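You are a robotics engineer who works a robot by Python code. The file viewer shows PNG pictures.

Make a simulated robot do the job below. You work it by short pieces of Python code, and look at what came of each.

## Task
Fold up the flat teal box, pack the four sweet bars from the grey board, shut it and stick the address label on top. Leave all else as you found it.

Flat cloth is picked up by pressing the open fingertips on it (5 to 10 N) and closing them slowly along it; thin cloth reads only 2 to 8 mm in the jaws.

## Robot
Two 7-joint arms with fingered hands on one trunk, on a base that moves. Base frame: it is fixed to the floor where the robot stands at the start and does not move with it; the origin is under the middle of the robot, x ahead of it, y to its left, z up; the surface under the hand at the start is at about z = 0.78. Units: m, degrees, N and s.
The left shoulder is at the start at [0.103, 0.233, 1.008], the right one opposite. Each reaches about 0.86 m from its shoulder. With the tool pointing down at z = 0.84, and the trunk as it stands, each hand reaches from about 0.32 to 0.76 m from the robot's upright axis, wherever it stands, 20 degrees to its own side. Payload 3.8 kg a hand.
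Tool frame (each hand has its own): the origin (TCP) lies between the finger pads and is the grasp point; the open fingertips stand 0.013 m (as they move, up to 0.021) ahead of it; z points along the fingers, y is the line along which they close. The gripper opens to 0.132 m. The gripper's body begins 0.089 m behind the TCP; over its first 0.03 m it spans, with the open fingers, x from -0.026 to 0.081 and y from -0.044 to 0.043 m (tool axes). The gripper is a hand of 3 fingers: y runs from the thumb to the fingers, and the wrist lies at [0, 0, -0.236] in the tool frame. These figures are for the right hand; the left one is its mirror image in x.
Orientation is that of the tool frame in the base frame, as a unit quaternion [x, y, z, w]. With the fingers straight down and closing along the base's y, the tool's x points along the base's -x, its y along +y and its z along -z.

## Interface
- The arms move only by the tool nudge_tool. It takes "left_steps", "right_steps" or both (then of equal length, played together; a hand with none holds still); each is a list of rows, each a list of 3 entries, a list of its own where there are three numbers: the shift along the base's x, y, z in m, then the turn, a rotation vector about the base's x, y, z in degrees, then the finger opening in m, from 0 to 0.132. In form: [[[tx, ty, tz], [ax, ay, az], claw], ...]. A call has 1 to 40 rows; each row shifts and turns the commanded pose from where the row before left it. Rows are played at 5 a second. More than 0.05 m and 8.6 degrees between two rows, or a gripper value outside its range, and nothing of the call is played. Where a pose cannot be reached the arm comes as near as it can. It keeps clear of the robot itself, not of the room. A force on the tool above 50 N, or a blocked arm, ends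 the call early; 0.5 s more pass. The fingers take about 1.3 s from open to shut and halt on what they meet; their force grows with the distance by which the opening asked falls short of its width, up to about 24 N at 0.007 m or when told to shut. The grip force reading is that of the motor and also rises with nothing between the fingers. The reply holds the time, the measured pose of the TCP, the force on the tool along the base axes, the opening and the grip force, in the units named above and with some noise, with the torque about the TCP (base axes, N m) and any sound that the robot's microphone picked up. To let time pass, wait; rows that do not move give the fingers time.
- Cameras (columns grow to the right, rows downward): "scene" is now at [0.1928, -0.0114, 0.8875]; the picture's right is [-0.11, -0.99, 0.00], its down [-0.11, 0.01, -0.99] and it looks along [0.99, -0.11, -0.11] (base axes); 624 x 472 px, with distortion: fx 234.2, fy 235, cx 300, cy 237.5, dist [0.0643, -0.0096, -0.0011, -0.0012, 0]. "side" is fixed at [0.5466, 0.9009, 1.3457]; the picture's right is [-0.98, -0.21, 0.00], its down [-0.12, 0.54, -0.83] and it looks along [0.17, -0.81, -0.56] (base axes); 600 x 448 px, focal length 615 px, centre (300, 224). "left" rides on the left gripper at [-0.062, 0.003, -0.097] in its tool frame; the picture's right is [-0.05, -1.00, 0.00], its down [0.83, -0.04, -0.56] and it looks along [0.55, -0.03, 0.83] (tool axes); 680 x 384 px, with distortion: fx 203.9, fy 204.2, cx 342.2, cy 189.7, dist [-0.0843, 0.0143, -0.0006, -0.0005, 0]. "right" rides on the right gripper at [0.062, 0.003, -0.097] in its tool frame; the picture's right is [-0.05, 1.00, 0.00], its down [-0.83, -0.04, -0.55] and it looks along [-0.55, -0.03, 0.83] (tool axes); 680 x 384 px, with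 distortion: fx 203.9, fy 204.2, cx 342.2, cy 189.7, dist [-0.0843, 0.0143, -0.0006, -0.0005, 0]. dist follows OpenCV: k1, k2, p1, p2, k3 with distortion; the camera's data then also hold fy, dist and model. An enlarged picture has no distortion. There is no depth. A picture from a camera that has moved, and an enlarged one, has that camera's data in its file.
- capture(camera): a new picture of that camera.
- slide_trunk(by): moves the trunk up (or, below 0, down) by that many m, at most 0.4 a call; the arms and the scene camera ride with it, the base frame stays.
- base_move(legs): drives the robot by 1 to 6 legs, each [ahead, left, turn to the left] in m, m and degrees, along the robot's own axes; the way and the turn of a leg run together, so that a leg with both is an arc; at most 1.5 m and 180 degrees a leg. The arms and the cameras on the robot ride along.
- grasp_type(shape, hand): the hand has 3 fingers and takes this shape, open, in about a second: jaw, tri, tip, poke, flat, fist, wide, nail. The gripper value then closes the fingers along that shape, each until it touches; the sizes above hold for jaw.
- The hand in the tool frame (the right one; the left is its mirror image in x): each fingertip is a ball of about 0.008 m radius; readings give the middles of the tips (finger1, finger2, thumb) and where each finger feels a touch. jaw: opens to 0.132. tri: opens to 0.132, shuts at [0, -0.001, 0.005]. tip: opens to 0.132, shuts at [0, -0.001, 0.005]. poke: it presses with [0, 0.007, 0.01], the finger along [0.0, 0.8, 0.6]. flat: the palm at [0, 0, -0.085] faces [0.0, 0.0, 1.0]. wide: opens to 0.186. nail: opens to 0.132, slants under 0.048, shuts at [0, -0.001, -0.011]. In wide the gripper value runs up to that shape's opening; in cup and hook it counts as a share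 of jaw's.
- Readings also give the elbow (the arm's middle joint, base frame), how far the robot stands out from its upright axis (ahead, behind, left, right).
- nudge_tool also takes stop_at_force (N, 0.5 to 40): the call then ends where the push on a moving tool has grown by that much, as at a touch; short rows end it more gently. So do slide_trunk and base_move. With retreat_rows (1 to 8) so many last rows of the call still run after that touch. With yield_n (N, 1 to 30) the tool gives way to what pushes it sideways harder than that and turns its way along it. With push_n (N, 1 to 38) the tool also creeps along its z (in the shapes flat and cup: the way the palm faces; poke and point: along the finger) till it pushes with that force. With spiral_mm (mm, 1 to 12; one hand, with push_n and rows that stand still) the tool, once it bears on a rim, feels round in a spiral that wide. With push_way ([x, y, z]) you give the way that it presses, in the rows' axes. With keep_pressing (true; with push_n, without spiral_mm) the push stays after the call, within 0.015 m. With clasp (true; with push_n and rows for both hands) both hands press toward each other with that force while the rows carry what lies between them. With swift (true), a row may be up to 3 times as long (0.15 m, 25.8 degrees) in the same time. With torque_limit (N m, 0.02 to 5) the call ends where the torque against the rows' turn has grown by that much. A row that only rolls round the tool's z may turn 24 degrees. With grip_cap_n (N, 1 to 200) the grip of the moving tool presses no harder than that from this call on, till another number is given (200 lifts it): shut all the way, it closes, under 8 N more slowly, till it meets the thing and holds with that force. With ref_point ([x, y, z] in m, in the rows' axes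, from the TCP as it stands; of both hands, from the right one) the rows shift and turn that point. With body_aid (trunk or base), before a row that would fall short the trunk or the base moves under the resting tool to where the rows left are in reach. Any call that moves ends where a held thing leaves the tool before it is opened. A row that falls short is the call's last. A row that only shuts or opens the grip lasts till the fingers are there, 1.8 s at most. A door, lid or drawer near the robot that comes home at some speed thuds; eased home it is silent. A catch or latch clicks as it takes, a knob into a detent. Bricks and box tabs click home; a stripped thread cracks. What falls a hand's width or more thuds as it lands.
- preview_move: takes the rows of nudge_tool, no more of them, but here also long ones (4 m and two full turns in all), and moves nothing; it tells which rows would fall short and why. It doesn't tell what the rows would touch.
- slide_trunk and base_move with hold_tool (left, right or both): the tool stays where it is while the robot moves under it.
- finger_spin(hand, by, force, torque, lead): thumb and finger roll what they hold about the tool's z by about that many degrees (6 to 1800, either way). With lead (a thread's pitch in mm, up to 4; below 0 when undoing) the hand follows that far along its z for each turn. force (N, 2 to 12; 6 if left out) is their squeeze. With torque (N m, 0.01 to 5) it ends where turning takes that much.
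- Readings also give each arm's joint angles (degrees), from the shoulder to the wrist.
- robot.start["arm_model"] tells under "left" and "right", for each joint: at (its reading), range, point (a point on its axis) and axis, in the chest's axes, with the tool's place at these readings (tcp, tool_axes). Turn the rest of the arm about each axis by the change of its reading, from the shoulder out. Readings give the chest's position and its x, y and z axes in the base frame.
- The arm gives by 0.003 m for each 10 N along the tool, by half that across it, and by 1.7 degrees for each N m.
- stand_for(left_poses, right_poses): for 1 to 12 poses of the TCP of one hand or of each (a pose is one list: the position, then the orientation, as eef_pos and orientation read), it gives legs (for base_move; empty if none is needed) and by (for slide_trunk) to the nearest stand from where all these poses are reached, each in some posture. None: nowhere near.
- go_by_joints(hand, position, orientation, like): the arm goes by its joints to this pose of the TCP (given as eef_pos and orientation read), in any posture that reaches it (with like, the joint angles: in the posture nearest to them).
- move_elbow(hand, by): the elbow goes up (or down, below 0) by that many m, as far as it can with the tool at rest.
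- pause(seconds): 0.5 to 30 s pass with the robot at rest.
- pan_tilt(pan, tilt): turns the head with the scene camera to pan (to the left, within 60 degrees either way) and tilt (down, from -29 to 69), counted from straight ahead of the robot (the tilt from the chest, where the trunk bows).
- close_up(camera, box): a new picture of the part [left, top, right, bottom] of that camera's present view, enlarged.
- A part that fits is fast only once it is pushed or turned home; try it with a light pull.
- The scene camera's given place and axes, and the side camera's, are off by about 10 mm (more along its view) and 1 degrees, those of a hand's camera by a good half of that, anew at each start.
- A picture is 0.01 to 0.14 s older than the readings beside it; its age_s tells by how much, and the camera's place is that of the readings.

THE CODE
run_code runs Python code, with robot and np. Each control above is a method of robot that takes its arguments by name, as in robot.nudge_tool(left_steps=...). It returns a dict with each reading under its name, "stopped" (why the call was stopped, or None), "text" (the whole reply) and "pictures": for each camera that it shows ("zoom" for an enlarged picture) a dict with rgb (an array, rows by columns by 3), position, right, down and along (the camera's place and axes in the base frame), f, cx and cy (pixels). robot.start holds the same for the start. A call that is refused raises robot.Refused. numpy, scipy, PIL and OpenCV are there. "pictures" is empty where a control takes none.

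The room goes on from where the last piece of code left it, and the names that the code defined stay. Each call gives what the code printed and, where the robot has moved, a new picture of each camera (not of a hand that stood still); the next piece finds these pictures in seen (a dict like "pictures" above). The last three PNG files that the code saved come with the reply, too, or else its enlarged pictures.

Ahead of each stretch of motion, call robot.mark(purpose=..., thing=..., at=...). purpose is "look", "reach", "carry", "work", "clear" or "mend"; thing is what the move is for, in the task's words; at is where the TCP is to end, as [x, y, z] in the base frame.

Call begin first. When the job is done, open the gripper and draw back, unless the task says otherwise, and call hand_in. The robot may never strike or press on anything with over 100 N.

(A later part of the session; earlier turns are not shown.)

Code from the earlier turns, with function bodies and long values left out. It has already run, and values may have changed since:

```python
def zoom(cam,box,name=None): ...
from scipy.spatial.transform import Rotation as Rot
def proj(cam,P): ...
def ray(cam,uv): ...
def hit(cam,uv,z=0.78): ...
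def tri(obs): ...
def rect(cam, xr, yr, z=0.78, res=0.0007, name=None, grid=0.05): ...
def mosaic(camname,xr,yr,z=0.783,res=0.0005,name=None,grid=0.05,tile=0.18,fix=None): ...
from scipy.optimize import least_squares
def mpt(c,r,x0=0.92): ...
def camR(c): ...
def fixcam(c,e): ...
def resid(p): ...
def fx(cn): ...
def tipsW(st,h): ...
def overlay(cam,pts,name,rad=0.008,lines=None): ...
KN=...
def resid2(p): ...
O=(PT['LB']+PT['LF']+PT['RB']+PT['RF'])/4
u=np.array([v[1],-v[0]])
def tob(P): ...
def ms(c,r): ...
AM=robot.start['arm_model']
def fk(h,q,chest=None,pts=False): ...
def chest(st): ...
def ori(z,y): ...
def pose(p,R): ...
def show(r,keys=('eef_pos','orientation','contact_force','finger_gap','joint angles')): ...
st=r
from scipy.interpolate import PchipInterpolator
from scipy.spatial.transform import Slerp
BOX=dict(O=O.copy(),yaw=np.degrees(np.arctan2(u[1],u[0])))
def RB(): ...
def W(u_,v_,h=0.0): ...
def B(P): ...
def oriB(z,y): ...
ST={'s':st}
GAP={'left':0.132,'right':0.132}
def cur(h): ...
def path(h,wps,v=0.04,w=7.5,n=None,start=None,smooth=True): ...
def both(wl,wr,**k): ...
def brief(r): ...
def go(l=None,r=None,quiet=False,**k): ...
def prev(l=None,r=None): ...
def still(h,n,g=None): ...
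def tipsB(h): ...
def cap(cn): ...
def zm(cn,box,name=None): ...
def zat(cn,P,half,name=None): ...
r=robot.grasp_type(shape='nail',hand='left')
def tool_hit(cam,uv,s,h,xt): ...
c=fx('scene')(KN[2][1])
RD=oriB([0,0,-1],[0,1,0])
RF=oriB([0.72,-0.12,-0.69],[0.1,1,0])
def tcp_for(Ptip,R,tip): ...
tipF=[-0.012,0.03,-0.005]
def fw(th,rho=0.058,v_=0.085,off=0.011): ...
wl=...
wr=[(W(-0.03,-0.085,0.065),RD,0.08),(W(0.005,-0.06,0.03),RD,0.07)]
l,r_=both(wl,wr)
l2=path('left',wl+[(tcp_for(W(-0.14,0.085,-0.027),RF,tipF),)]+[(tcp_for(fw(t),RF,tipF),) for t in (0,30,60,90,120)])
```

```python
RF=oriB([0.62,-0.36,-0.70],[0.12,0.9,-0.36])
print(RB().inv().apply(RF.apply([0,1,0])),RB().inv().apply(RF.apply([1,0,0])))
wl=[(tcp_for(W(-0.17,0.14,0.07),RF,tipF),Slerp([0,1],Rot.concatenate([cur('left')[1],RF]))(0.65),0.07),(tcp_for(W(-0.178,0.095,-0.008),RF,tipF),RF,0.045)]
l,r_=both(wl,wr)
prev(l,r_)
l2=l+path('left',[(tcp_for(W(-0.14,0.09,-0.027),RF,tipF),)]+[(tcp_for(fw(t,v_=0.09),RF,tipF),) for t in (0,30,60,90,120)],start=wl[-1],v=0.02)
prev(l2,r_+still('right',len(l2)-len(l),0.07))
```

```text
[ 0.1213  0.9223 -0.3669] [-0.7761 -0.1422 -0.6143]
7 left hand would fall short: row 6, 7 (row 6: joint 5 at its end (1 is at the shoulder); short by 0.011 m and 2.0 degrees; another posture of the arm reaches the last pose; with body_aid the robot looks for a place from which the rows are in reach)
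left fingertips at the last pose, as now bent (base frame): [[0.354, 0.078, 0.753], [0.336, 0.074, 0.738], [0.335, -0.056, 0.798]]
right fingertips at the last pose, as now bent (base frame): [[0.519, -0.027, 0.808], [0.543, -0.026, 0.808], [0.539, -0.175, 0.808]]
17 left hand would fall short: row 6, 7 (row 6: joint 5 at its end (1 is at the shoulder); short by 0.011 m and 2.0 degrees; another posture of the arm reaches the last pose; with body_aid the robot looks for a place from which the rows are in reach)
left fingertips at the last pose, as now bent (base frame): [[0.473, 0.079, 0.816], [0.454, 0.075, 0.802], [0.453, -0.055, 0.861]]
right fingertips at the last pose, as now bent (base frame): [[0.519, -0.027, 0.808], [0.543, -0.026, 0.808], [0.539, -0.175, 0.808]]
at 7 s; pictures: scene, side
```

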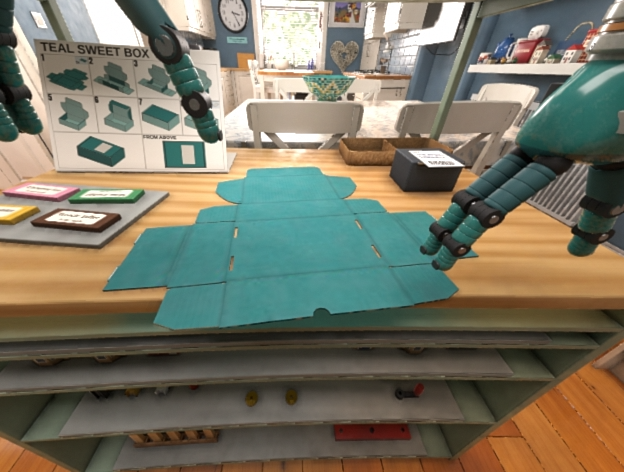

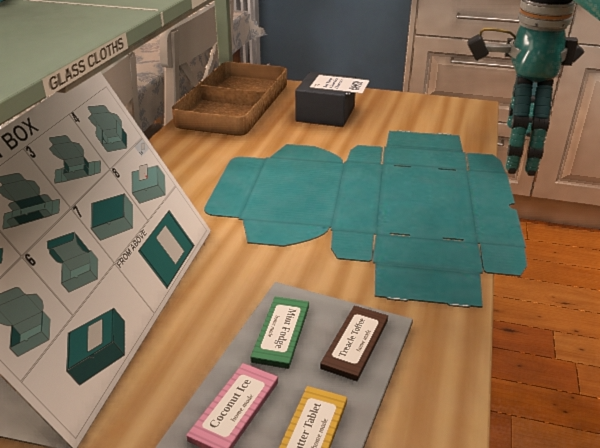

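```python
def ik(h,P,R,q0,ch=None,wq=0.002):
    ch=ch or chest(ST['s']);lim=np.array(AM[h]['range']);Rm=R.as_matrix();q0=np.array(q0,float)
    def f(q):
        p,r_=fk(h,q,ch)
        m=np.maximum(0,np.abs(q-lim.mean(1))-((lim[:,1]-lim[:,0])/2-15))
        return np.r_[(p-P)*100,Rot.from_matrix(r_@Rm.T).as_rotvec()*20,(q-q0)*wq*np.array([1,1,1,1,.3,.3,.3]),m*0.004]
    s=least_squares(f,np.clip(q0,lim[:,0]+.1,lim[:,1]-.1),bounds=(lim[:,0],lim[:,1]),max_nfev=40)
    p,r_=fk(h,s.x,ch)
    return s.x,np.linalg.norm(p-P),np.degrees(Rot.from_matrix(r_@Rm.T).magnitude())
def simrows(h,rows,start=None,q=None,every=1):
    p,R,g=start or cur(h);q=np.array(q if q is not None else ST['s'][h+'_joint angles'])
    for i,rw in enumerate(rows):
        p=p+np.array(rw[0]);R=Rot.from_rotvec(np.radians(rw[1]))*R
        q,e1,e2=ik(h,p,R,q)
        if i%every==0 or i==len(rows)-1 or e1>0.002: print(i+1,np.round(q),round(e1,4),round(e2,1),fk(h,q,chest(ST['s']),True)[2][3].round(2),fk(h,q,chest(ST['s']),True)[2][5].round(2))
    return q
simrows('left',l2,every=2)
for z_,y_ in [([0.56,-0.25,-0.79],[0.1,0.95,-0.25]),([0.6,-0.25,-0.76],[0.1,0.95,-0.25]),([0.66,-0.22,-0.72],[0.1,0.95,-0.2])]:
    RF=oriB(z_,y_)
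    wl=[(tcp_for(W(-0.16,0.15,0.06),RF,tipF),Slerp([0,1],Rot.concatenate([cur('left')[1],RF]))(0.6),0.07),(tcp_for(W(-0.172,0.095,-0.008),RF,tipF),RF,0.045)]
    l,r_=both(wl,wr)
    l2=l+path('left',[(tcp_for(W(-0.14,0.09,-0.027),RF,tipF),)]+[(tcp_for(fw(t,v_=0.09),RF,tipF),) for t in (0,30,60,90,120)],start=wl[-1],v=0.02)
    prev(l2,r_+still('right',len(l2)-len(l),0.07))
```

```text
1 [ 87.  57. -67. 122. -94.  87.  -6.] 0.0 0.0 [0.31 0.42 1.19] [0.37 0.12 1.19]
3 [  78.   55.  -73.  137. -121.   81.   12.] 0.0 0.0 [0.3  0.42 1.14] [0.29 0.12 1.12]
5 [  68.   47.  -84.  139. -154.   82.   23.] 0.0 0.0 [0.29 0.4  1.07] [0.23 0.11 1.04]
6 [ 100.   30. -123.  135. -164.   74.   66.] 0.0027 2.0 [0.36 0.27 1.18] [0.21 0.09 1.  ]
7 [ 120.  -10. -147.  127. -164.   75.  117.] 0.0037 2.5 [0.3  0.04 1.21] [0.18 0.08 0.94]
8 [ 117.   -7. -147.  122. -164.   71.  112.] 0.0052 3.7 [0.31 0.06 1.21] [0.2  0.07 0.93]
9 [ 116.   -6. -147.  119. -164.   69.  110.] 0.0057 4.3 [0.31 0.07 1.21] [0.21 0.06 0.92]
10 [ 119.   -5. -147.  120. -164.   68.  111.] 0.0056 4.3 [0.31 0.07 1.22] [0.22 0.07 0.93]
11 [ 123.   -6. -147.  123. -164.   67.  114.] 0.0051 4.1 [0.3  0.06 1.24] [0.22 0.07 0.95]
12 [ 124.   -1. -144.  126. -164.   67.  109.] 0.0048 3.9 [0.31 0.08 1.26] [0.22 0.07 0.97]
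13 [ 111.   22. -130.  128. -164.   69.   79.] 0.0044 3.6 [0.36 0.21 1.23] [0.24 0.07 0.99]
14 [  95.   37. -112.  128. -164.   70.   53.] 0.0034 2.7 [0.35 0.31 1.17] [0.26 0.08 1.01]
15 [  83.   43.  -99.  127. -164.   70.   38.] 0.0019 1.6 [0.33 0.36 1.12] [0.27 0.09 1.01]
17 [  73.   44.  -87.  122. -164.   66.   25.] 0.0002 0.1 [0.31 0.38 1.08] [0.3  0.09 1.  ]
16 every row is in reach
left fingertips at the last pose, as now bent (base frame): [[0.47, 0.082, 0.82], [0.451, 0.08, 0.807], [0.455, -0.057, 0.848]]
right fingertips at the last pose, as now bent (base frame): [[0.519, -0.027, 0.808], [0.543, -0.026, 0.808], [0.539, -0.175, 0.808]]
16 every row is in reach
left fingertips at the last pose, as now bent (base frame): [[0.471, 0.082, 0.82], [0.452, 0.079, 0.806], [0.456, -0.057, 0.848]]
right fingertips at the last pose, as now bent (base frame): [[0.519, -0.027, 0.808], [0.543, -0.026, 0.808], [0.539, -0.175, 0.808]]
16 every row is in reach
left fingertips at the last pose, as now bent (base frame): [[0.472, 0.083, 0.822], [0.454, 0.08, 0.807], [0.456, -0.057, 0.844]]
right fingertips at the last pose, as now bent (base frame): [[0.519, -0.027, 0.808], [0.543, -0.026, 0.808], [0.539, -0.175, 0.808]]
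at 7 s; pictures: scene, side
```

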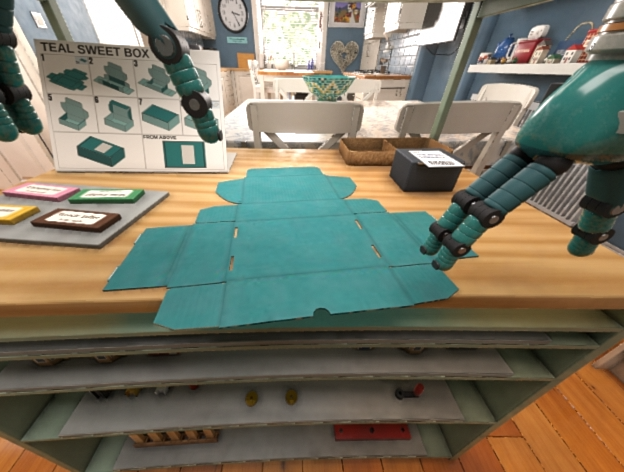

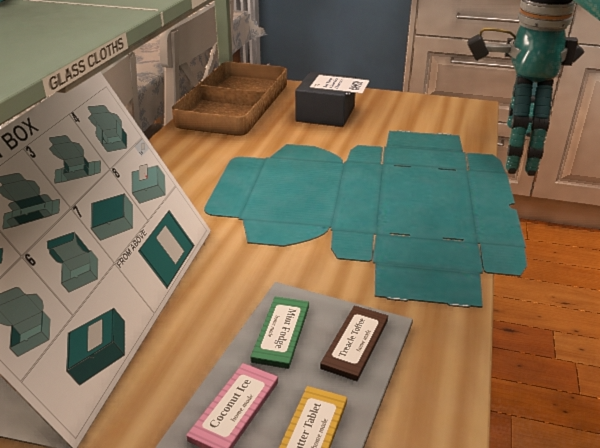

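```python
robot.mark(purpose='reach',thing='flat teal box (floor panel and front wall)',at=list(map(float,wl[-1][0])))
res=go(l,r_)
print(res['left_fingertips'],res['right_fingertips']);print(tipsB('left'),tipsB('right'))
zat('scene',np.array(res['left_eef_pos']),0.07,'a.png');zm('left',[200,100,480,260],'b.png');zat('side',np.array(res['left_eef_pos']),0.07,'c.png');
```

```text
left B [-0.1806  0.0623 -0.0126] z [ 0.66 -0.22 -0.72] y [ 0.1   0.97 -0.2 ] F [-0.5, 0.8, 0.1] gap 0.0475 gf 0.0 q [  98.   14. -128.  125. -163.   84.   72.]
right B [ 0.0043 -0.0602  0.0284] z [ 0.  0. -1.] y [-0.  1.  0.] F [0.4, -0.7, 0.5] gap 0.0692 gf 0.0 q [ 72.  31. -57.  73.  66. -90. -42.]
t 9.4 stopped None ["left joints allow a turn about the tool's z of: [80.0, -100.0]", "right joints allow a turn about the tool's z of: [270.0, -130.0]"]
[[-0.0112, 0.0298, -0.011], [0.0123, 0.0302, -0.0115], [-0.0005, -0.032, -0.0111]] [[0.012, 0.0414, 0.0051], [-0.0118, 0.0417, 0.0055], [-0.0002, -0.0442, 0.0041]]
[[-0.1766  0.0944 -0.0033]
 [-0.1943  0.0935 -0.0187]
 [-0.1909  0.0336  0.0022]] [[-0.0077 -0.0187  0.0235]
 [ 0.0161 -0.0184  0.0231]
 [ 0.0045 -0.1043  0.0241]]
at 9 s; pictures: scene, right, left, side, a.png, b.png, c.png
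```

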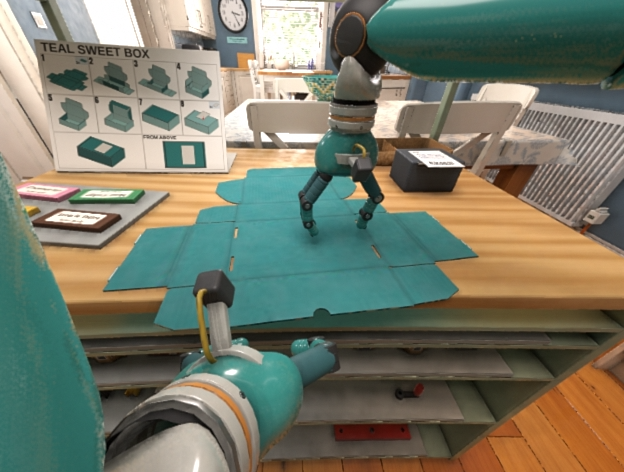

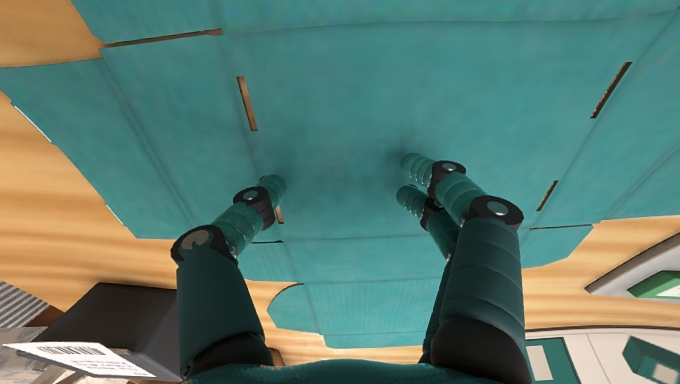

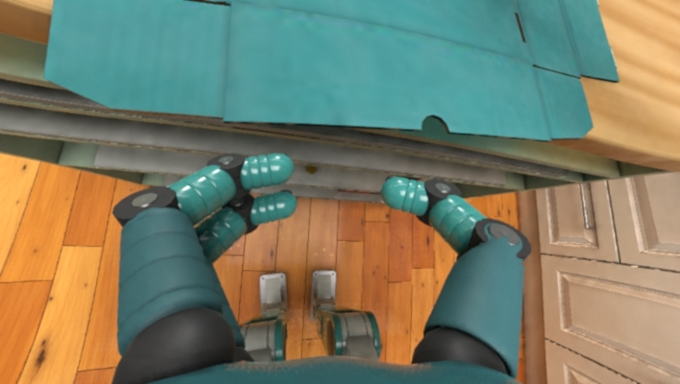

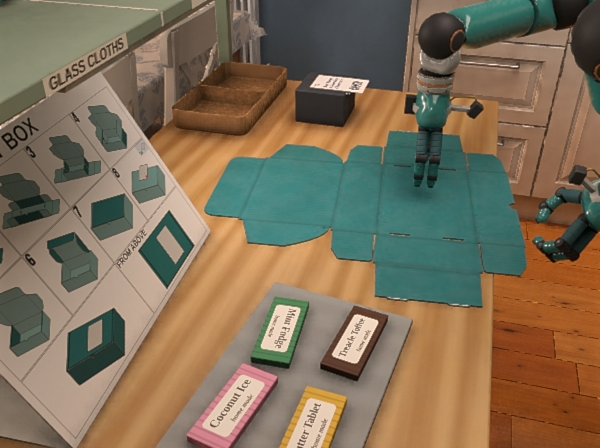

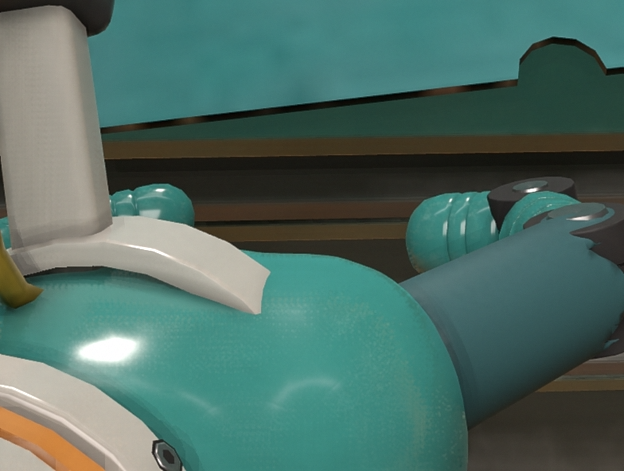

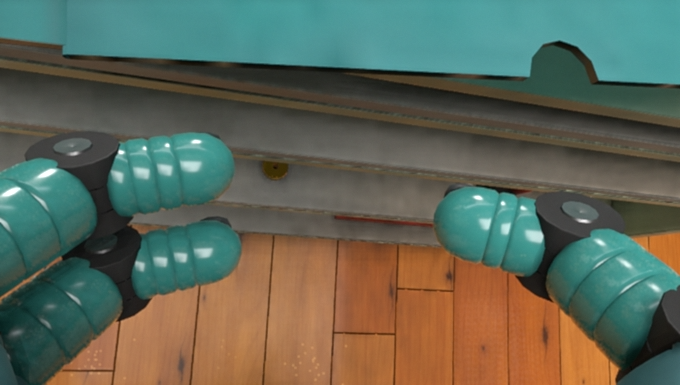

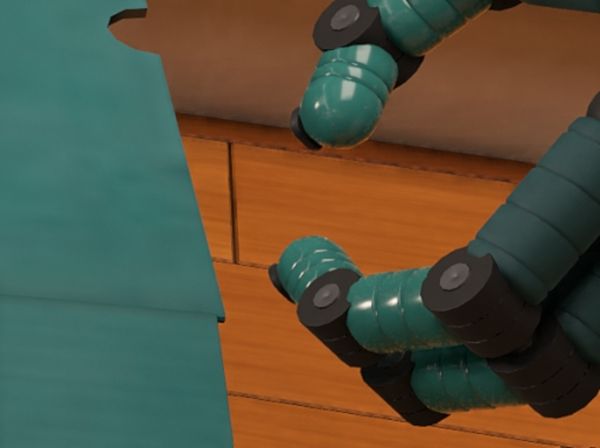

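```python
robot.mark(purpose='work',thing='flat teal box (hold the floor panel down)',at=list(map(float,W(0.005,-0.06,0.012))))
res=go(r=[[[0,0,-0.006],[0,0,0],0.07],[[0,0,-0.005],[0,0,0],0.07]]+still('right',4,0.07),push_n=8,keep_pressing=True)
print(res['right_fingertips'],tipsB('right'));print(res['text'])
```

```text
left B [-0.1826  0.0635 -0.0134] z [ 0.66 -0.22 -0.72] y [ 0.1   0.97 -0.2 ] F [-0.2, 0.5, -0.4] gap 0.0441 gf 0.1 q [  98.   14. -128.  124. -163.   84.   71.]
right B [ 0.0028 -0.0602  0.0146] z [ 0.    0.01 -1.  ] y [0.   1.   0.01] F [-0.8, -2.0, 7.9] gap 0.0692 gf 0.0 q [ 70.  30. -58.  71.  66. -88. -43.]
t 10.9 stopped None ['left_mean force: [-0.27, -0.01, -0.23]', 'right_mean force: [-1.21, -1.1, 9.23]', 'right_still pressing with: 8', 'right_touch: [[0.0134, 0.0426, 0.0144], [-0.011, 0.0431, 0.0144], [0.0011, -0.0494, 0.0133]]', "right joints allow a turn about the tool's z of: [270.0, -130.0]"]
[[0.012, 0.0414, 0.0051], [-0.0118, 0.0417, 0.0055], [-0.0002, -0.0442, 0.0041]] [[-0.0091 -0.0187  0.0099]
 [ 0.0147 -0.0185  0.0095]
 [ 0.0029 -0.1043  0.0101]]
time: 10.9
left_eef_pos: [0.3412, 0.0128, 0.7696]
left_orientation: [-0.013, 0.927, -0.104, 0.36]
left_contact_force: [-0.2, 0.5, -0.4]
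left_mean force: [-0.27, -0.01, -0.23]
left_ft_torque: [-0.01, 0.03, 0.02]
left_finger_gap: 0.0441
left_grasp_force: 0.1
left_shape: nail
left_fingertips: [[-0.0112, 0.0298, -0.011], [0.0123, 0.0302, -0.0115], [0.0007, -0.0317, -0.0114]]
left_joint angles: [97.5, 14.5, -127.9, 124.5, -163.3, 84.4, 71.3]
left_elbow: [0.3548, 0.1908, 1.1406]
right_eef_pos: [0.533, -0.1007, 0.7976]
right_orientation: [-0.026, 1.0, 0.005, 0.001]
right_contact_force: [-0.8, -2.0, 7.9]
right_mean force: [-1.21, -1.1, 9.23]
right_still pressing with: 8
right_ft_torque: [0.18, 0.07, 0.07]
right_finger_gap: 0.0692
right_grasp_force: 0.0
right_shape: jaw
right_fingertips: [[0.012, 0.0414, 0.0051], [-0.0118, 0.0417, 0.0055], [-0.0002, -0.0442, 0.0041]]
right_touch: [[0.0134, 0.0426, 0.0144], [-0.011, 0.0431, 0.0144], [0.0011, -0.0494, 0.0133]]
right_joint angles: [70.4, 30.4, -57.6, 71.3, 65.6, -88.1, -43.0]
right_elbow: [0.3232, -0.3127, 1.0544]
right joints allow a turn about the tool's z of: [270.0, -130.0]
trunk travel left (down, up): [-0.47, 0.012]
robot x, y, heading: [0.0009, 0.0011, -0.1]
stands out: [0.585, 0.28, 0.308, 0.389]
chest position: [-0.0071, 0.0002, 1.1753]
chest axes: [[0.9842, -0.0001, -0.1772], [0.0001, 1.0, 0.0002], [0.1772, -0.0002, 0.9842]]
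head pan, tilt: [-5.1, 36.0]
at 11 s; pictures: scene, right, left, side
```

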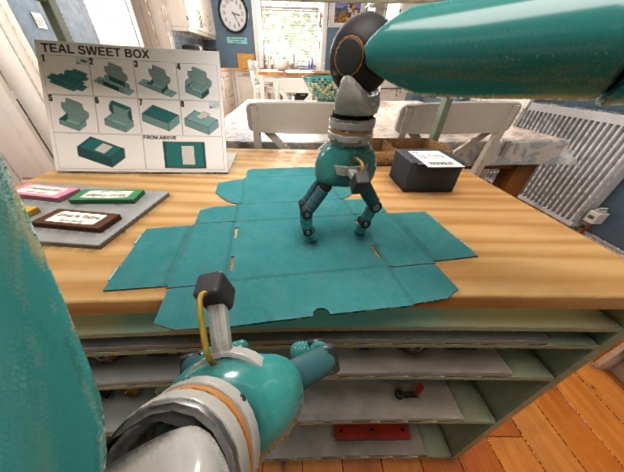

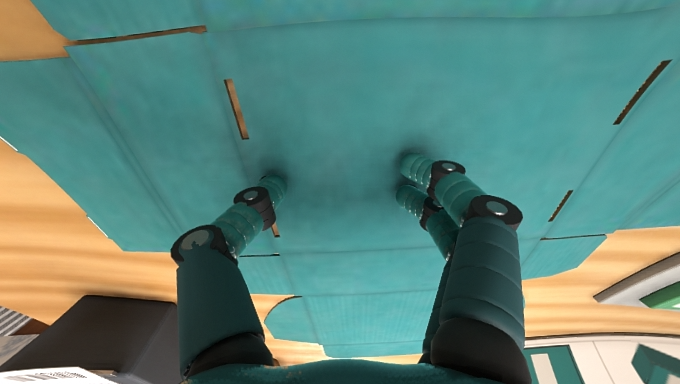

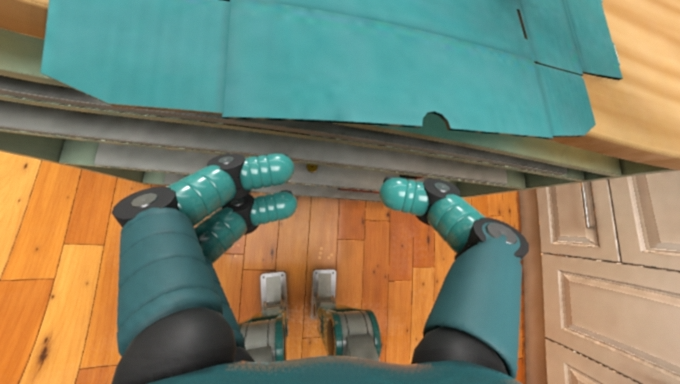

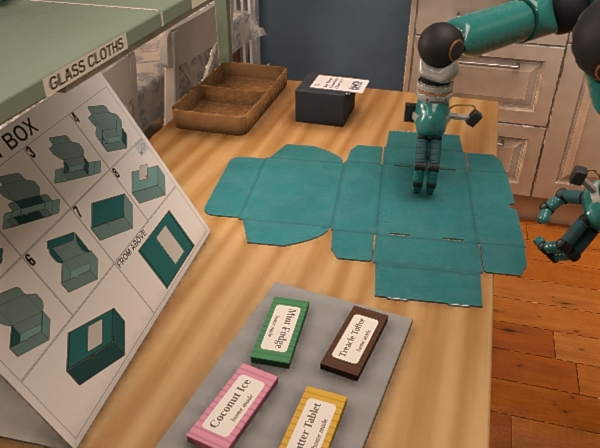

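```python
tipF=[-0.0112,0.0298,-0.011]
wps=[(tcp_for(W(-0.162,0.078,-0.022),RF,tipF),RF),(tcp_for(W(-0.141,0.068,-0.024),RF,tipF),)]+[(tcp_for(fw(t,v_=0.068,off=0.012),RF,tipF),) for t in (0,20,40,60,80,100,115)]
l=path('left',wps,v=0.014)
robot.mark(purpose='work',thing='flat teal box (front wall)',at=list(map(float,wps[-1][0])))
res=go(l+still('left',3))
print(tipsB('left'))
zat('side',W(-0.05,0.0,0.03),0.17,'a.png');
```

```text
left B [-0.07    0.0363  0.0488] z [ 0.66 -0.22 -0.72] y [ 0.1   0.97 -0.21] F [-2.6, 0.3, -2.2] gap 0.0441 gf 0.1 q [ 109.   24. -123.  116. -154.   63.   60.]
right B [ 0.0054 -0.0607  0.0148] z [ 0.    0.01 -1.  ] y [0.01 1.   0.01] F [0.9, 0.1, 6.6] gap 0.0706 gf 0.0 q [ 70.  30. -58.  71.  65. -88. -43.]
t 14.8 stopped None ['left_mean force: [-2.32, 0.35, -2.7]', 'left_touch: [[-0.0166, 0.027, -0.0028], -, -]', 'right_mean force: [1.66, -0.29, 5.32]', 'right_still pressing with: 8', 'right_touch: [[0.0126, 0.0442, 0.0137], [-0.0099, 0.0453, 0.0142], [0.0024, -0.0493, 0.0127]]', "left joints allow a turn about the tool's z of: [270.0, -160.0]"]
[[-0.0656  0.0701  0.0579]
 [-0.0837  0.0674  0.0426]
 [-0.0813  0.008   0.0631]]
at 15 s; pictures: scene, left, side, a.png
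```

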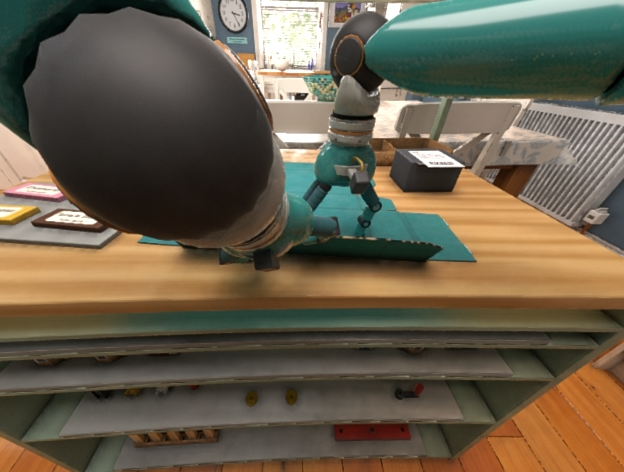

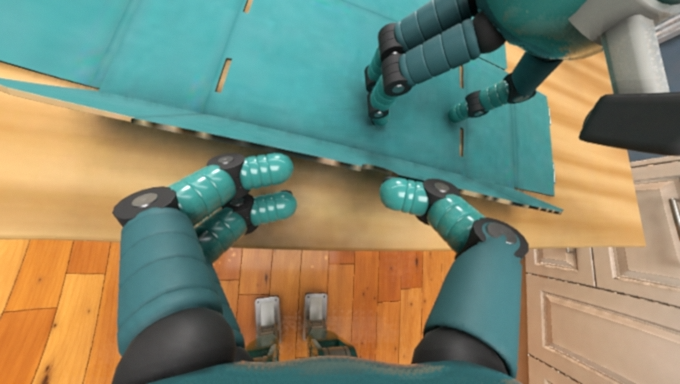

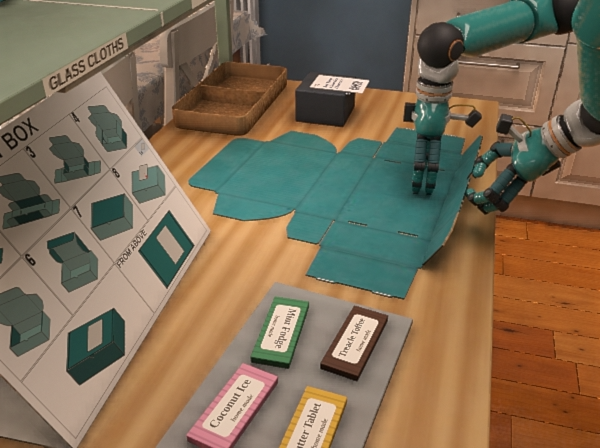

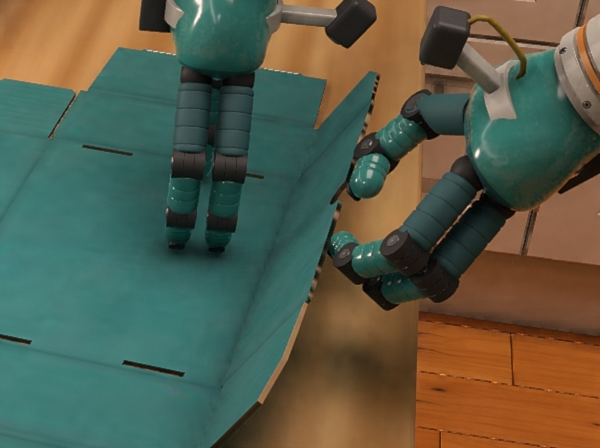

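```python
ANG=dict(F=0,Bk=0,eFL=0,eFR=0,eBL=0,eBR=0,oL=0,oR=0,sL=0,sR=0,iL=0,iR=0,lid=0,tuck=0,dL=0,dR=0)
def hinge(p,ax,deg):
    T=np.eye(4);R=Rot.from_rotvec(np.array(ax,float)*np.radians(deg)).as_matrix();T[:3,:3]=R;T[:3,3]=np.array(p)-R@np.array(p);return T
HZ=-0.0015
def frames(A):
    T={'base':np.eye(4)}
    T['F']=hinge([-0.079,0,HZ],[0,1,0],A['F']);T['Bk']=hinge([0.079,0,HZ],[0,-1,0],A['Bk'])
    T['lid']=T['Bk']@hinge([0.153,0,HZ],[0,-1,0],A['lid']);T['tuck']=T['lid']@hinge([0.3066,0,HZ],[0,-1,0],A['tuck'])
    for s,n in((1,'L'),(-1,'R')):
        T['eF'+n]=T['F']@hinge([0,s*0.1205,HZ],[s,0,0],A['eF'+n]);T['eB'+n]=T['Bk']@hinge([0,s*0.1205,HZ],[s,0,0],A['eB'+n])
        T['o'+n]=hinge([0,s*0.1225,HZ],[s,0,0],A['o'+n]);T['s'+n]=T['o'+n]@hinge([0,s*0.1957,HZ],[s,0,0],A['s'+n]);T['i'+n]=T['s'+n]@hinge([0,s*0.2022,HZ],[s,0,0],A['i'+n])
        T['d'+n]=T['lid']@hinge([0,s*0.112,HZ],[s,0,0],A['d'+n])
    return T
POLY={'base':[(-.079,-.1217),(.079,-.1217),(.079,.1217),(-.079,.1217)],'F':[(-.079,-.1205),(-.151,-.1205),(-.151,-.01),(-.142,0),(-.151,.01),(-.151,.1205),(-.079,.1205)],'Bk':[(.079,-.1205),(.153,-.1205),(.153,.1205),(.079,.1205)],
'lid':[(.153,-.112),(.3066,-.112),(.3066,.112),(.153,.112)],'tuck':[(.3066,-.107),(.36,-.106),(.3747,-.09),(.3747,.09),(.36,.106),(.3066,.107)]}
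for s,n in((1,'L'),(-1,'R')):
    for f,m in((-1,'F'),(1,'B')): POLY['e'+m+n]=[(f*a,s*b) for a,b in[(.082,.1205),(.082,.191),(.086,.1945),(.134,.1945),(.146,.170),(.149,.1205)]]
    POLY['o'+n]=[(a,s*b) for a,b in[(-.08,.1217),(.08,.1217),(.08,.1957),(-.08,.1957)]]
    POLY['s'+n]=[(a,s*b) for a,b in[(-.076,.1957),(.076,.1957),(.076,.2022),(-.076,.2022)]]
    POLY['i'+n]=[(a,s*b) for a,b in[(-.076,.2022),(.076,.2022),(.073,.2737),(.056,.2737),(.054,.277),(.029,.277),(.027,.2737),(-.027,.2737),(-.029,.277),(-.054,.277),(-.056,.2737),(-.073,.2737)]]
    POLY['d'+n]=[(a,s*b) for a,b in[(.155,.112),(.160,.126),(.172,.143),(.195,.161),(.2205,.176),(.278,.176),(.3004,.112)]]
def ptB(panel,a,b,A=None,h=0.0): return (frames(A or ANG)[panel]@np.array([a,b,h,1]))[:3]
def ptW(panel,a,b,A=None,h=0.0): return W(*ptB(panel,a,b,A,h))
def lines(A=None):
    T=frames(A or ANG);L=[]
    for k,P in POLY.items(): L.append([W(*(T[k]@np.array([a,b,0,1]))[:3]) for a,b in P+P[:1]])
    for s in(1,-1):
        for f in(1,-1): L.append([W(f*0.026,s*0.1167),W(f*0.058,s*0.1167)])
    return L
def ov(cam,name,A=None): overlay(cam,[],name,lines=lines(A))
def fit(obs,free=(),pose_free=True):
    # obs: (cam,uv,panel,a,b[,h])
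    def setp(p):
        if pose_free: BOX['O']=np.array(p[:2]);BOX['yaw']=p[2]
        for k,x in zip(free,p[3:]): ANG[k]=float(x)
    p0=np.r_[BOX['O'],BOX['yaw'],[ANG[k] for k in free]]
    def f(p):
        setp(p);r=[]
        for o in obs:
            cam,uv,pn,a,b=o[:5];P=ptW(pn,a,b,h=o[5] if len(o)>5 else 0.0);r+=list(np.cross(ray(cam,uv),P-cam['position'])*1000)
        return np.r_[r,(p-p0)*np.r_[1,1,0.001,[0.001]*len(free)]]
    s=least_squares(f,p0,x_scale=np.r_[0.001,0.001,0.5,[1]*len(free)]);r=f(s.x)
    print('O',BOX['O'],'yaw',round(BOX['yaw'],2),{k:round(ANG[k],1) for k in free},'res mm',np.linalg.norm(r[:3*len(obs)].reshape(-1,3),axis=1).round(1))
zs=zm('side',[170,100,510,330],'a.png')
```

```text
at 15 s; pictures: a.png
```

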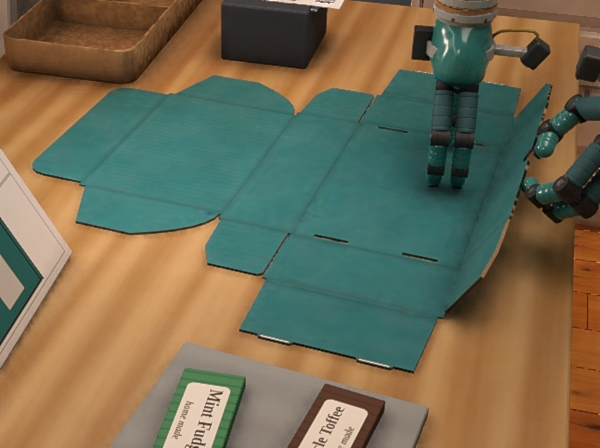

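```python
ANG['F']=60
fit([(zs,(240,329),'iL',.073,.2737),(zs,(414,371),'iL',-.073,.2737),(zs,(331,238),'base',.042,.1167),(zs,(420,257),'base',-.042,.1167),(zs,(393,129),'base',.042,-.1167),(zs,(398,69),'iR',.073,-.2737),(zs,(77,220),'dL',.278,.176),(zs,(548,85),'eFR',-.134,-.1945)],free=['F'])
ov(zs,'a.png');ov(cap('left'),'b.png')
print(tipsB('left'),tipsB('right'))
```

```text
O [ 0.5728 -0.0491] yaw -9.12 {'F': 55.9} res mm [0.7 0.7 0.4 0.1 0.8 1.1 1.4 0.3]
[[-0.1255  0.0556  0.0579]
 [-0.1426  0.0492  0.0426]
 [-0.1277 -0.0084  0.0631]] [[-0.049  -0.0181  0.0101]
 [-0.0257 -0.0128  0.0107]
 [-0.0195 -0.1012  0.0108]]
at 15 s; pictures: a.png, b.png
```

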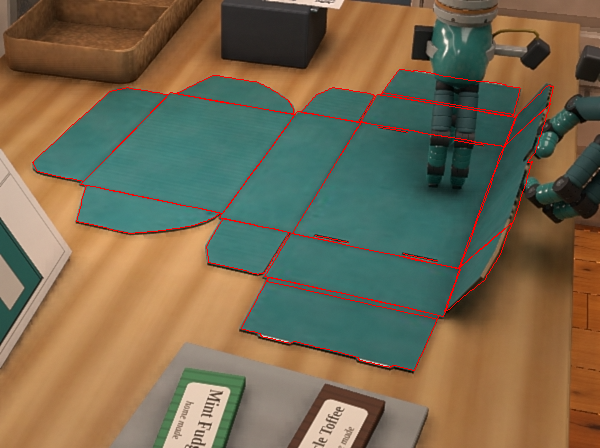

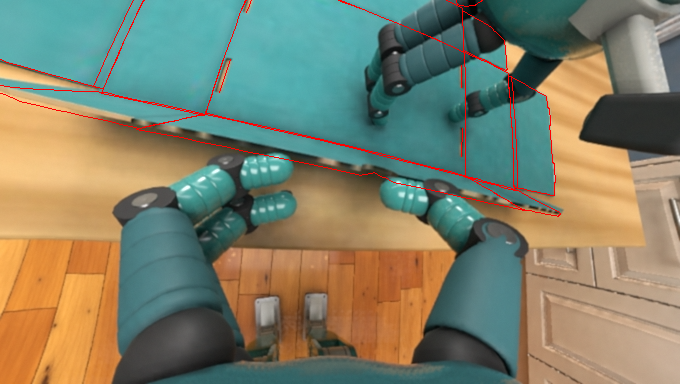

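```python
RF=oriB([0.62,-0.10,-0.78],[0.0,1,-0.13])
wps=[(tcp_for(fw(40,rho=0.066,v_=0.06,off=0.013),RF,tipF),Slerp([0,1],Rot.concatenate([cur('left')[1],RF]))(0.5)),(tcp_for(fw(22,rho=0.066,v_=0.065,off=0.014),RF,tipF),RF)]
print(B(tipsW(ST['s'],'left')[0]),B(fw(40,rho=0.066,v_=0.06,off=0.013)),B(fw(22,rho=0.066,v_=0.065,off=0.014)))
l=path('left',wps,v=0.012)
robot.mark(purpose='mend',thing='flat teal box (it slid; firmer hold)',at=list(map(float,wps[-1][0])))
res=go(l+still('left',2))
zs=zm('side',[330,110,530,310],'a.png');print(tipsB('left'))
```

```text
[-0.1255  0.0556  0.0579] [-0.1379  0.06    0.0325] [-0.1454  0.065   0.0117]
left B [-0.144   0.0333  0.005 ] z [ 0.62 -0.09 -0.78] y [ 0.    0.99 -0.11] F [3.4, -0.4, 16.8] gap 0.0432 gf 0.0 q [ 107.   23. -128.  114. -156.   58.   55.]
right B [-0.0284 -0.0575  0.015 ] z [ 0.    0.01 -1.  ] y [-0.21  0.98  0.01] F [1.6, -0.6, 9.1] gap 0.0701 gf 0.2 q [ 70.  30. -58.  71.  65. -88. -43.]
t 16.7 stopped None ['left_mean force: [3.58, -0.07, 15.07]', 'left_touch: [-, [0.0159, 0.0296, -0.0063], -]', 'right_mean force: [1.41, 0.08, 9.28]', 'right_still pressing with: 8', 'right_touch: [[0.0136, 0.0445, 0.0134], -, [0.0024, -0.0495, 0.0141]]', "left joints allow a turn about the tool's z of: [260.0, -170.0]"]
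[[-0.1403  0.0646  0.0168]
 [-0.1612  0.0618  0.0042]
 [-0.1516  0.0028  0.017 ]]
at 17 s; pictures: scene, left, side, a.png
```

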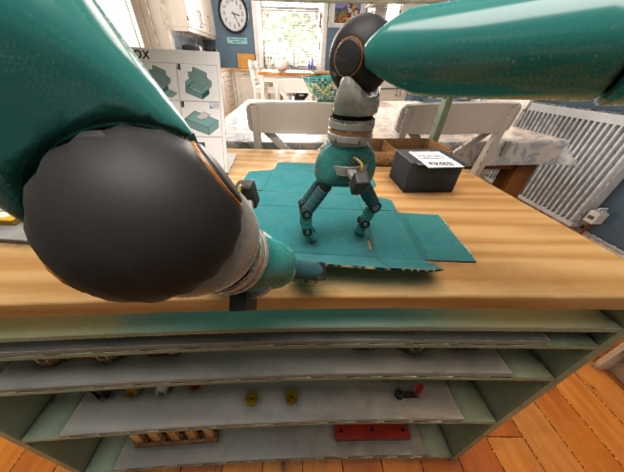

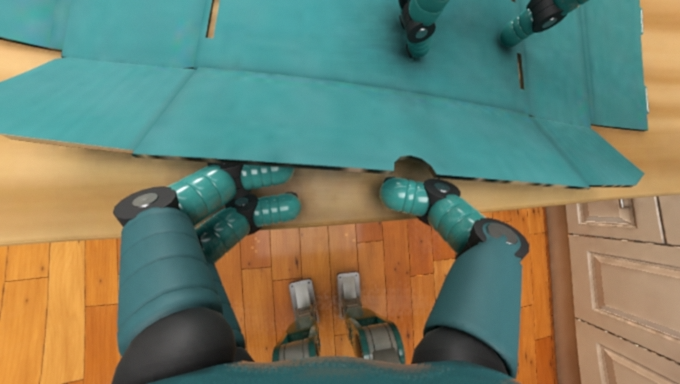

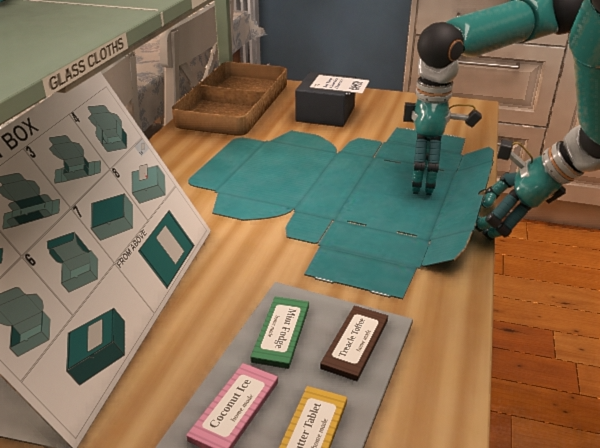

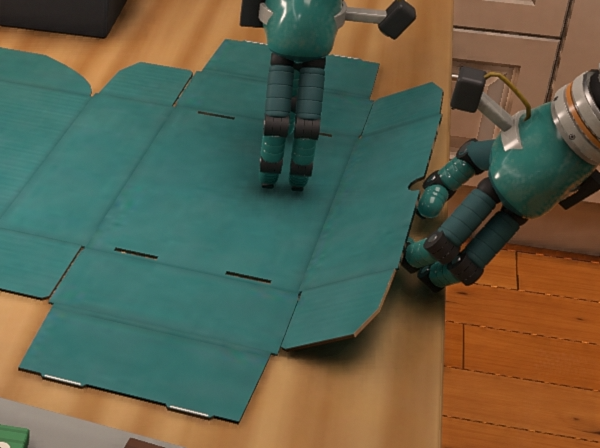

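```python
cl=cap('left')
fit([(zs,(20,369),'iL',.073,.2737),(zs,(239,421),'iL',-.073,.2737),(zs,(136,253),'base',.042,.1167),(zs,(248,277),'base',-.042,.1167),(zs,(216,115),'base',.042,-.1167),(zs,(226,40),'iR',.073,-.2737),(zs,(432,82),'eFR',-.134,-.1945),(zs,(354,334),'eFL',-.134,.1945),(cl,(133,153),'F',-.151,.1205)],free=['F'])
# hand model
L1,L2,L3=0.055,0.033,0.0215
def finger2d(tip,slant):
    d3=np.array([-np.sin(slant),np.cos(slant)]);dip=np.array(tip)-L3*d3;b=np.array([0.032,-0.092])
    v_=dip-b;d=min(np.linalg.norm(v_),L1+L2-1e-4);a=(L1**2-L2**2+d*d)/(2*d);hh=np.sqrt(max(L1**2-a*a,0));e=v_/np.linalg.norm(v_)
    pip=b+a*e+hh*np.array([e[1],-e[0]])
    return b,pip,dip,np.array(tip)
def handpts(h,gap,shape='jaw'):
    if shape=='nail' and gap<=0.05: tip=(gap/2+0.008,-0.011);sl=np.radians(68)
    elif shape=='nail':
        f=(gap-0.05)/0.08;tip=(gap/2+0.007,-0.011+0.0165*min(1,f*1.3));sl=np.radians(68*(1-f)+10*f)
    else: tip=(gap/2+0.008,0.005);sl=np.radians(0 if gap>0.04 else 15)
    b,pip,dip,tp=finger2d(tip,sl);out=[]
    for x,s,nm in((0.012,1,'f+'),(-0.012,1,'f-'),(0,-1,'th')):
        for (p,q,r0,r1,k) in((b,pip,0.012,0.012,'p'),(pip,dip,0.011,0.0105,'m'),(dip,tp,0.0095,0.009,'d')):
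            for t in np.linspace(0,1,6): y,z=p+(q-p)*t;out.append((x,s*y,z,r0+(r1-r0)*t,nm+k))
    m=1 if h=='right' else -1
    for y in(-0.02,0,0.02):
        for z in(-0.115,-0.135): out.append((0,y,z,0.027,'palm'))
    out+=[(m*0.066,0.003,-0.104,0.017,'cam'),(m*0.045,0,-0.112,0.01,'cam'),(-m*0.032,0,-0.112,0.016,'box'),(0,0,-0.165,0.033,'wrist'),(0,0,-0.2,0.033,'wrist'),(0,0,-0.236,0.042,'wrist')]
    return np.array([o[:3] for o in out]),np.array([o[3] for o in out]),[o[4] for o in out]
def handW(h,p,R,g,shape):
    X,r_,n=handpts(h,g,shape);return p+R.apply(X),r_,n
def tabledist(Pw,r_):
    edge=0.408+0.067*(Pw[:,1]+0.04)
    dz=Pw[:,2]-0.780;dx=edge-Pw[:,0]
    return np.where(dx<0,dz,np.where(dz<0,dx,np.hypot(dx,dz)))-r_
def polyd(Q,poly):
    poly=np.array(poly);d=np.full(len(Q),9.);ins=np.zeros(len(Q),bool)
    for a,b in zip(poly,np.roll(poly,-1,0)):
        e=b-a;t=np.clip((Q-a)@e/(e@e),0,1);d=np.minimum(d,np.linalg.norm(Q-a-t[:,None]*e,axis=1))
        c=((a[1]>Q[:,1])!=(b[1]>Q[:,1]))&(Q[:,0]<a[0]+(Q[:,1]-a[1])*e[0]/(e[1] if abs(e[1])>1e-9 else 1e-9));ins^=c
    return np.where(ins,0,d)
def paneld(Pw,r_,panel,A=None,T=None):
    T=(T or frames(A or ANG))[panel];Q=(RB().inv().apply(Pw-np.r_[BOX['O'],0.783])-T[:3,3])@T[:3,:3]
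    dz=np.maximum(0,np.abs(Q[:,2]+0.0015)-0.0015)
    return np.hypot(polyd(Q[:,:2],POLY[panel]),dz)-r_
def poses(h,rows,start=None):
    p,R,g=start or cur(h);out=[]
    for rw in rows: p=p+np.array(rw[0]);R=Rot.from_rotvec(np.radians(rw[1]))*R;out.append((p,R,rw[2]))
    return out
def check(h,rows,shape,push=None,carry=(),A=None,start=None,other=None,step=1.0,sign=1,lim=0.006):
    A=dict(A or ANG)
    for i,(p,R,g) in enumerate(poses(h,rows,start)):
        Pw,r_,n=handW(h,p,R,g,shape);msg=''
        if push:
            who=''
            for k in range(200):
                T=frames(A);ds=[(paneld(Pw,r_,pn,T=T),pn) for pn in carry];d,pn=min(ds,key=lambda x:x[0].min())
                if d.min()>0: break
                j=d.argmin();Tm=T[pn];q=(B(Pw[j])-Tm[:3,3])@Tm[:3,:3];who='%s@%s(%.3f,%.3f)'%(n[j],pn,q[0],q[1]);A[push]+=step*sign
            msg+='%s=%.0f %s '%(push,A[push],who)
        T=frames(A)
        d=tabledist(Pw,r_)
        if d.min()<lim: msg+='TABLE %s %.1f '%(n[d.argmin()],d.min()*1000)
        for pn in POLY:
            if pn in carry: continue
            d=paneld(Pw,r_,pn,T=T)
            if d.min()<lim: msg+='%s:%s %.1f '%(pn,n[d.argmin()],d.min()*1000)
        if other is not None:
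            d=np.linalg.norm(Pw[:,None]-other[0][None],axis=2)-r_[:,None]-other[1][None]
            if d.min()<0.02: a,b=np.unravel_index(d.argmin(),d.shape);msg+='OTHER %s-%s %.0f '%(n[a],other[2][b],d.min()*1000)
        print(i+1,B(p).round(3),msg)
    return A
X,r_,n=handW('left',*cur('left'),'nail');overlay(zs,X[::2],'a.png',rad=0.009)
X,r_,n=handW('right',*cur('right'),'jaw');overlay(zat('scene',X.mean(0),0.12),X[::2],'b.png',rad=0.009)
```

```text
O [ 0.5731 -0.0482] yaw -9.53 {'F': 29.4} res mm [1.  0.1 0.6 0.7 0.2 1.5 0.1 0.4 0.5]
at 17 s; pictures: a.png, b.png
```

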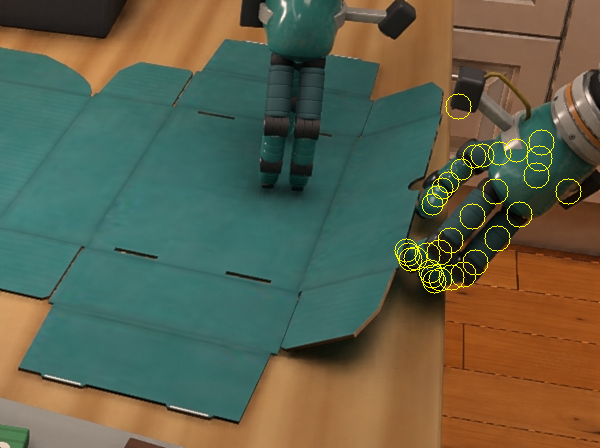

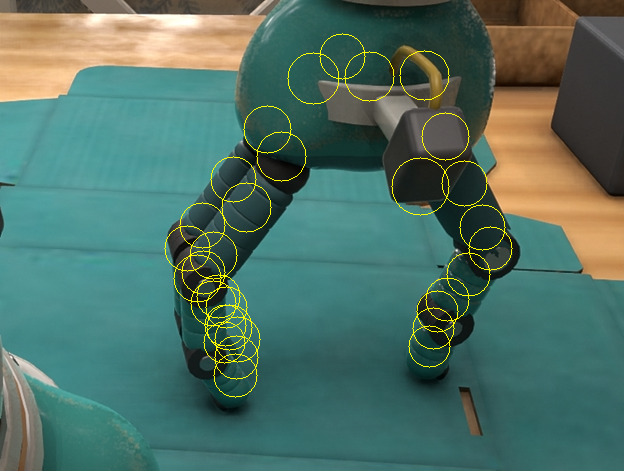

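```python
CMD={'left':(wps[-1][0],RF),'right':None}
def cur(h):
    s=ST['s']
    if CMD.get(h) is not None: return np.array(CMD[h][0]),CMD[h][1],GAP[h]
    return np.array(s[h+'_eef_pos']),Rot.from_quat(s[h+'_orientation']),GAP[h]
def meas(h): s=ST['s'];return np.array(s[h+'_eef_pos']),Rot.from_quat(s[h+'_orientation']),s[h+'_finger_gap']
def go(l=None,r=None,quiet=False,**k):
    a={};end={}
    if l: a['left_steps']=l;end['left']=poses('left',l)[-1]
    if r: a['right_steps']=r;end['right']=poses('right',r)[-1]
    res=robot.nudge_tool(**a,**k);ST['s']=res
    for h,e in end.items():
        GAP[h]=e[2]
        dev=np.linalg.norm(np.array(res[h+'_eef_pos'])-e[0])
        CMD[h]=None if (res['stopped'] or 'push_n' in k or 'yield_n' in k or dev>0.008) else e[:2]
        if dev>0.003 and not quiet: print(h,'off target by',(RB().inv().apply(np.array(res[h+'_eef_pos'])-e[0])*1000).round(1))
    if not quiet: brief(res)
    return res
RD=oriB([0,0,-1],[0,1,0])
rr=path('right',[(W(-0.02,-0.055,0.026),None,0.085),(W(0.015,-0.045,0.026),RD,0.11),(W(0.022,-0.043,0.018),RD,0.11)],v=0.02)
ll=path('left',[(cur('left')[0]+np.array([0,0,0.008]),)],n=2)+still('left',len(rr)-2)
check('right',rr,'jaw')
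robot.mark(purpose='mend',thing='flat teal box (firmer hold on the floor panel)',at=list(map(float,W(0.022,-0.043,0.014))))
res=go(ll,rr)
res=go(r=still('right',3),push_n=25,keep_pressing=True);print(tipsB('right'))
```

```text
1 [-0.019 -0.055  0.026] 
2 [-0.005 -0.05   0.026] 
3 [ 0.011 -0.046  0.026] 
4 [ 0.022 -0.043  0.018] base:f+d 4.0 
left off target by [2.8 0.4 1.7]
right off target by [-3.1 -1.3 -4.1]
left B [-0.145   0.0318  0.0098] z [ 0.62 -0.09 -0.78] y [-0.01  0.99 -0.13] F [0.5, -0.4, 3.4] gap 0.0442 gf 0.1 q [ 107.   23. -127.  115. -156.   58.   55.]
right B [ 0.0189 -0.0443  0.0139] z [-0.01 -0.01 -1.  ] y [-0.01  1.   -0.01] F [0.4, -0.8, 0.7] gap 0.1092 gf 0.0 q [ 76.  21. -56.  48.  65. -86. -43.]
t 18.7 stopped None ['left_touch: [-, [0.0157, 0.0284, -0.0024], -]', 'right_touch: [-, [-0.0142, 0.0667, 0.0144], -]', "left joints allow a turn about the tool's z of: [260.0, -170.0]", "right joints allow a turn about the tool's z of: [220.0, -130.0]"]
right off target by [-2.4  1.6 -5.1]
left B [-0.1476  0.0327  0.0074] z [ 0.62 -0.09 -0.78] y [-0.01  0.99 -0.12] F [1.9, 0.3, 4.7] gap 0.0437 gf 0.1 q [ 107.   23. -127.  115. -156.   58.   55.]
right B [ 0.0196 -0.0414  0.0129] z [-0.    0.01 -1.  ] y [-0.01  1.    0.01] F [-3.1, -3.0, 27.9] gap 0.1077 gf 0.1 q [ 76.  21. -56.  47.  65. -85. -44.]
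t 19.8 stopped None ['left_mean force: [0.79, 0.41, 3.25]', 'left_touch: [-, [0.0159, 0.0272, -0.0034], -]', 'right_mean force: [-2.53, -2.49, 18.82]', 'right_still pressing with: 25', 'right_touch: [[0.0102, 0.0656, 0.0124], [-0.0136, 0.0685, 0.0129], [-0.0021, -0.0728, 0.0121]]', "right joints allow a turn about the tool's z of: [230.0, -130.0]"]
[[ 0.0067  0.0198  0.0094]
 [ 0.0314  0.0216  0.0086]
 [ 0.0204 -0.107   0.0093]]
at 20 s; pictures: scene, right, left, side
```

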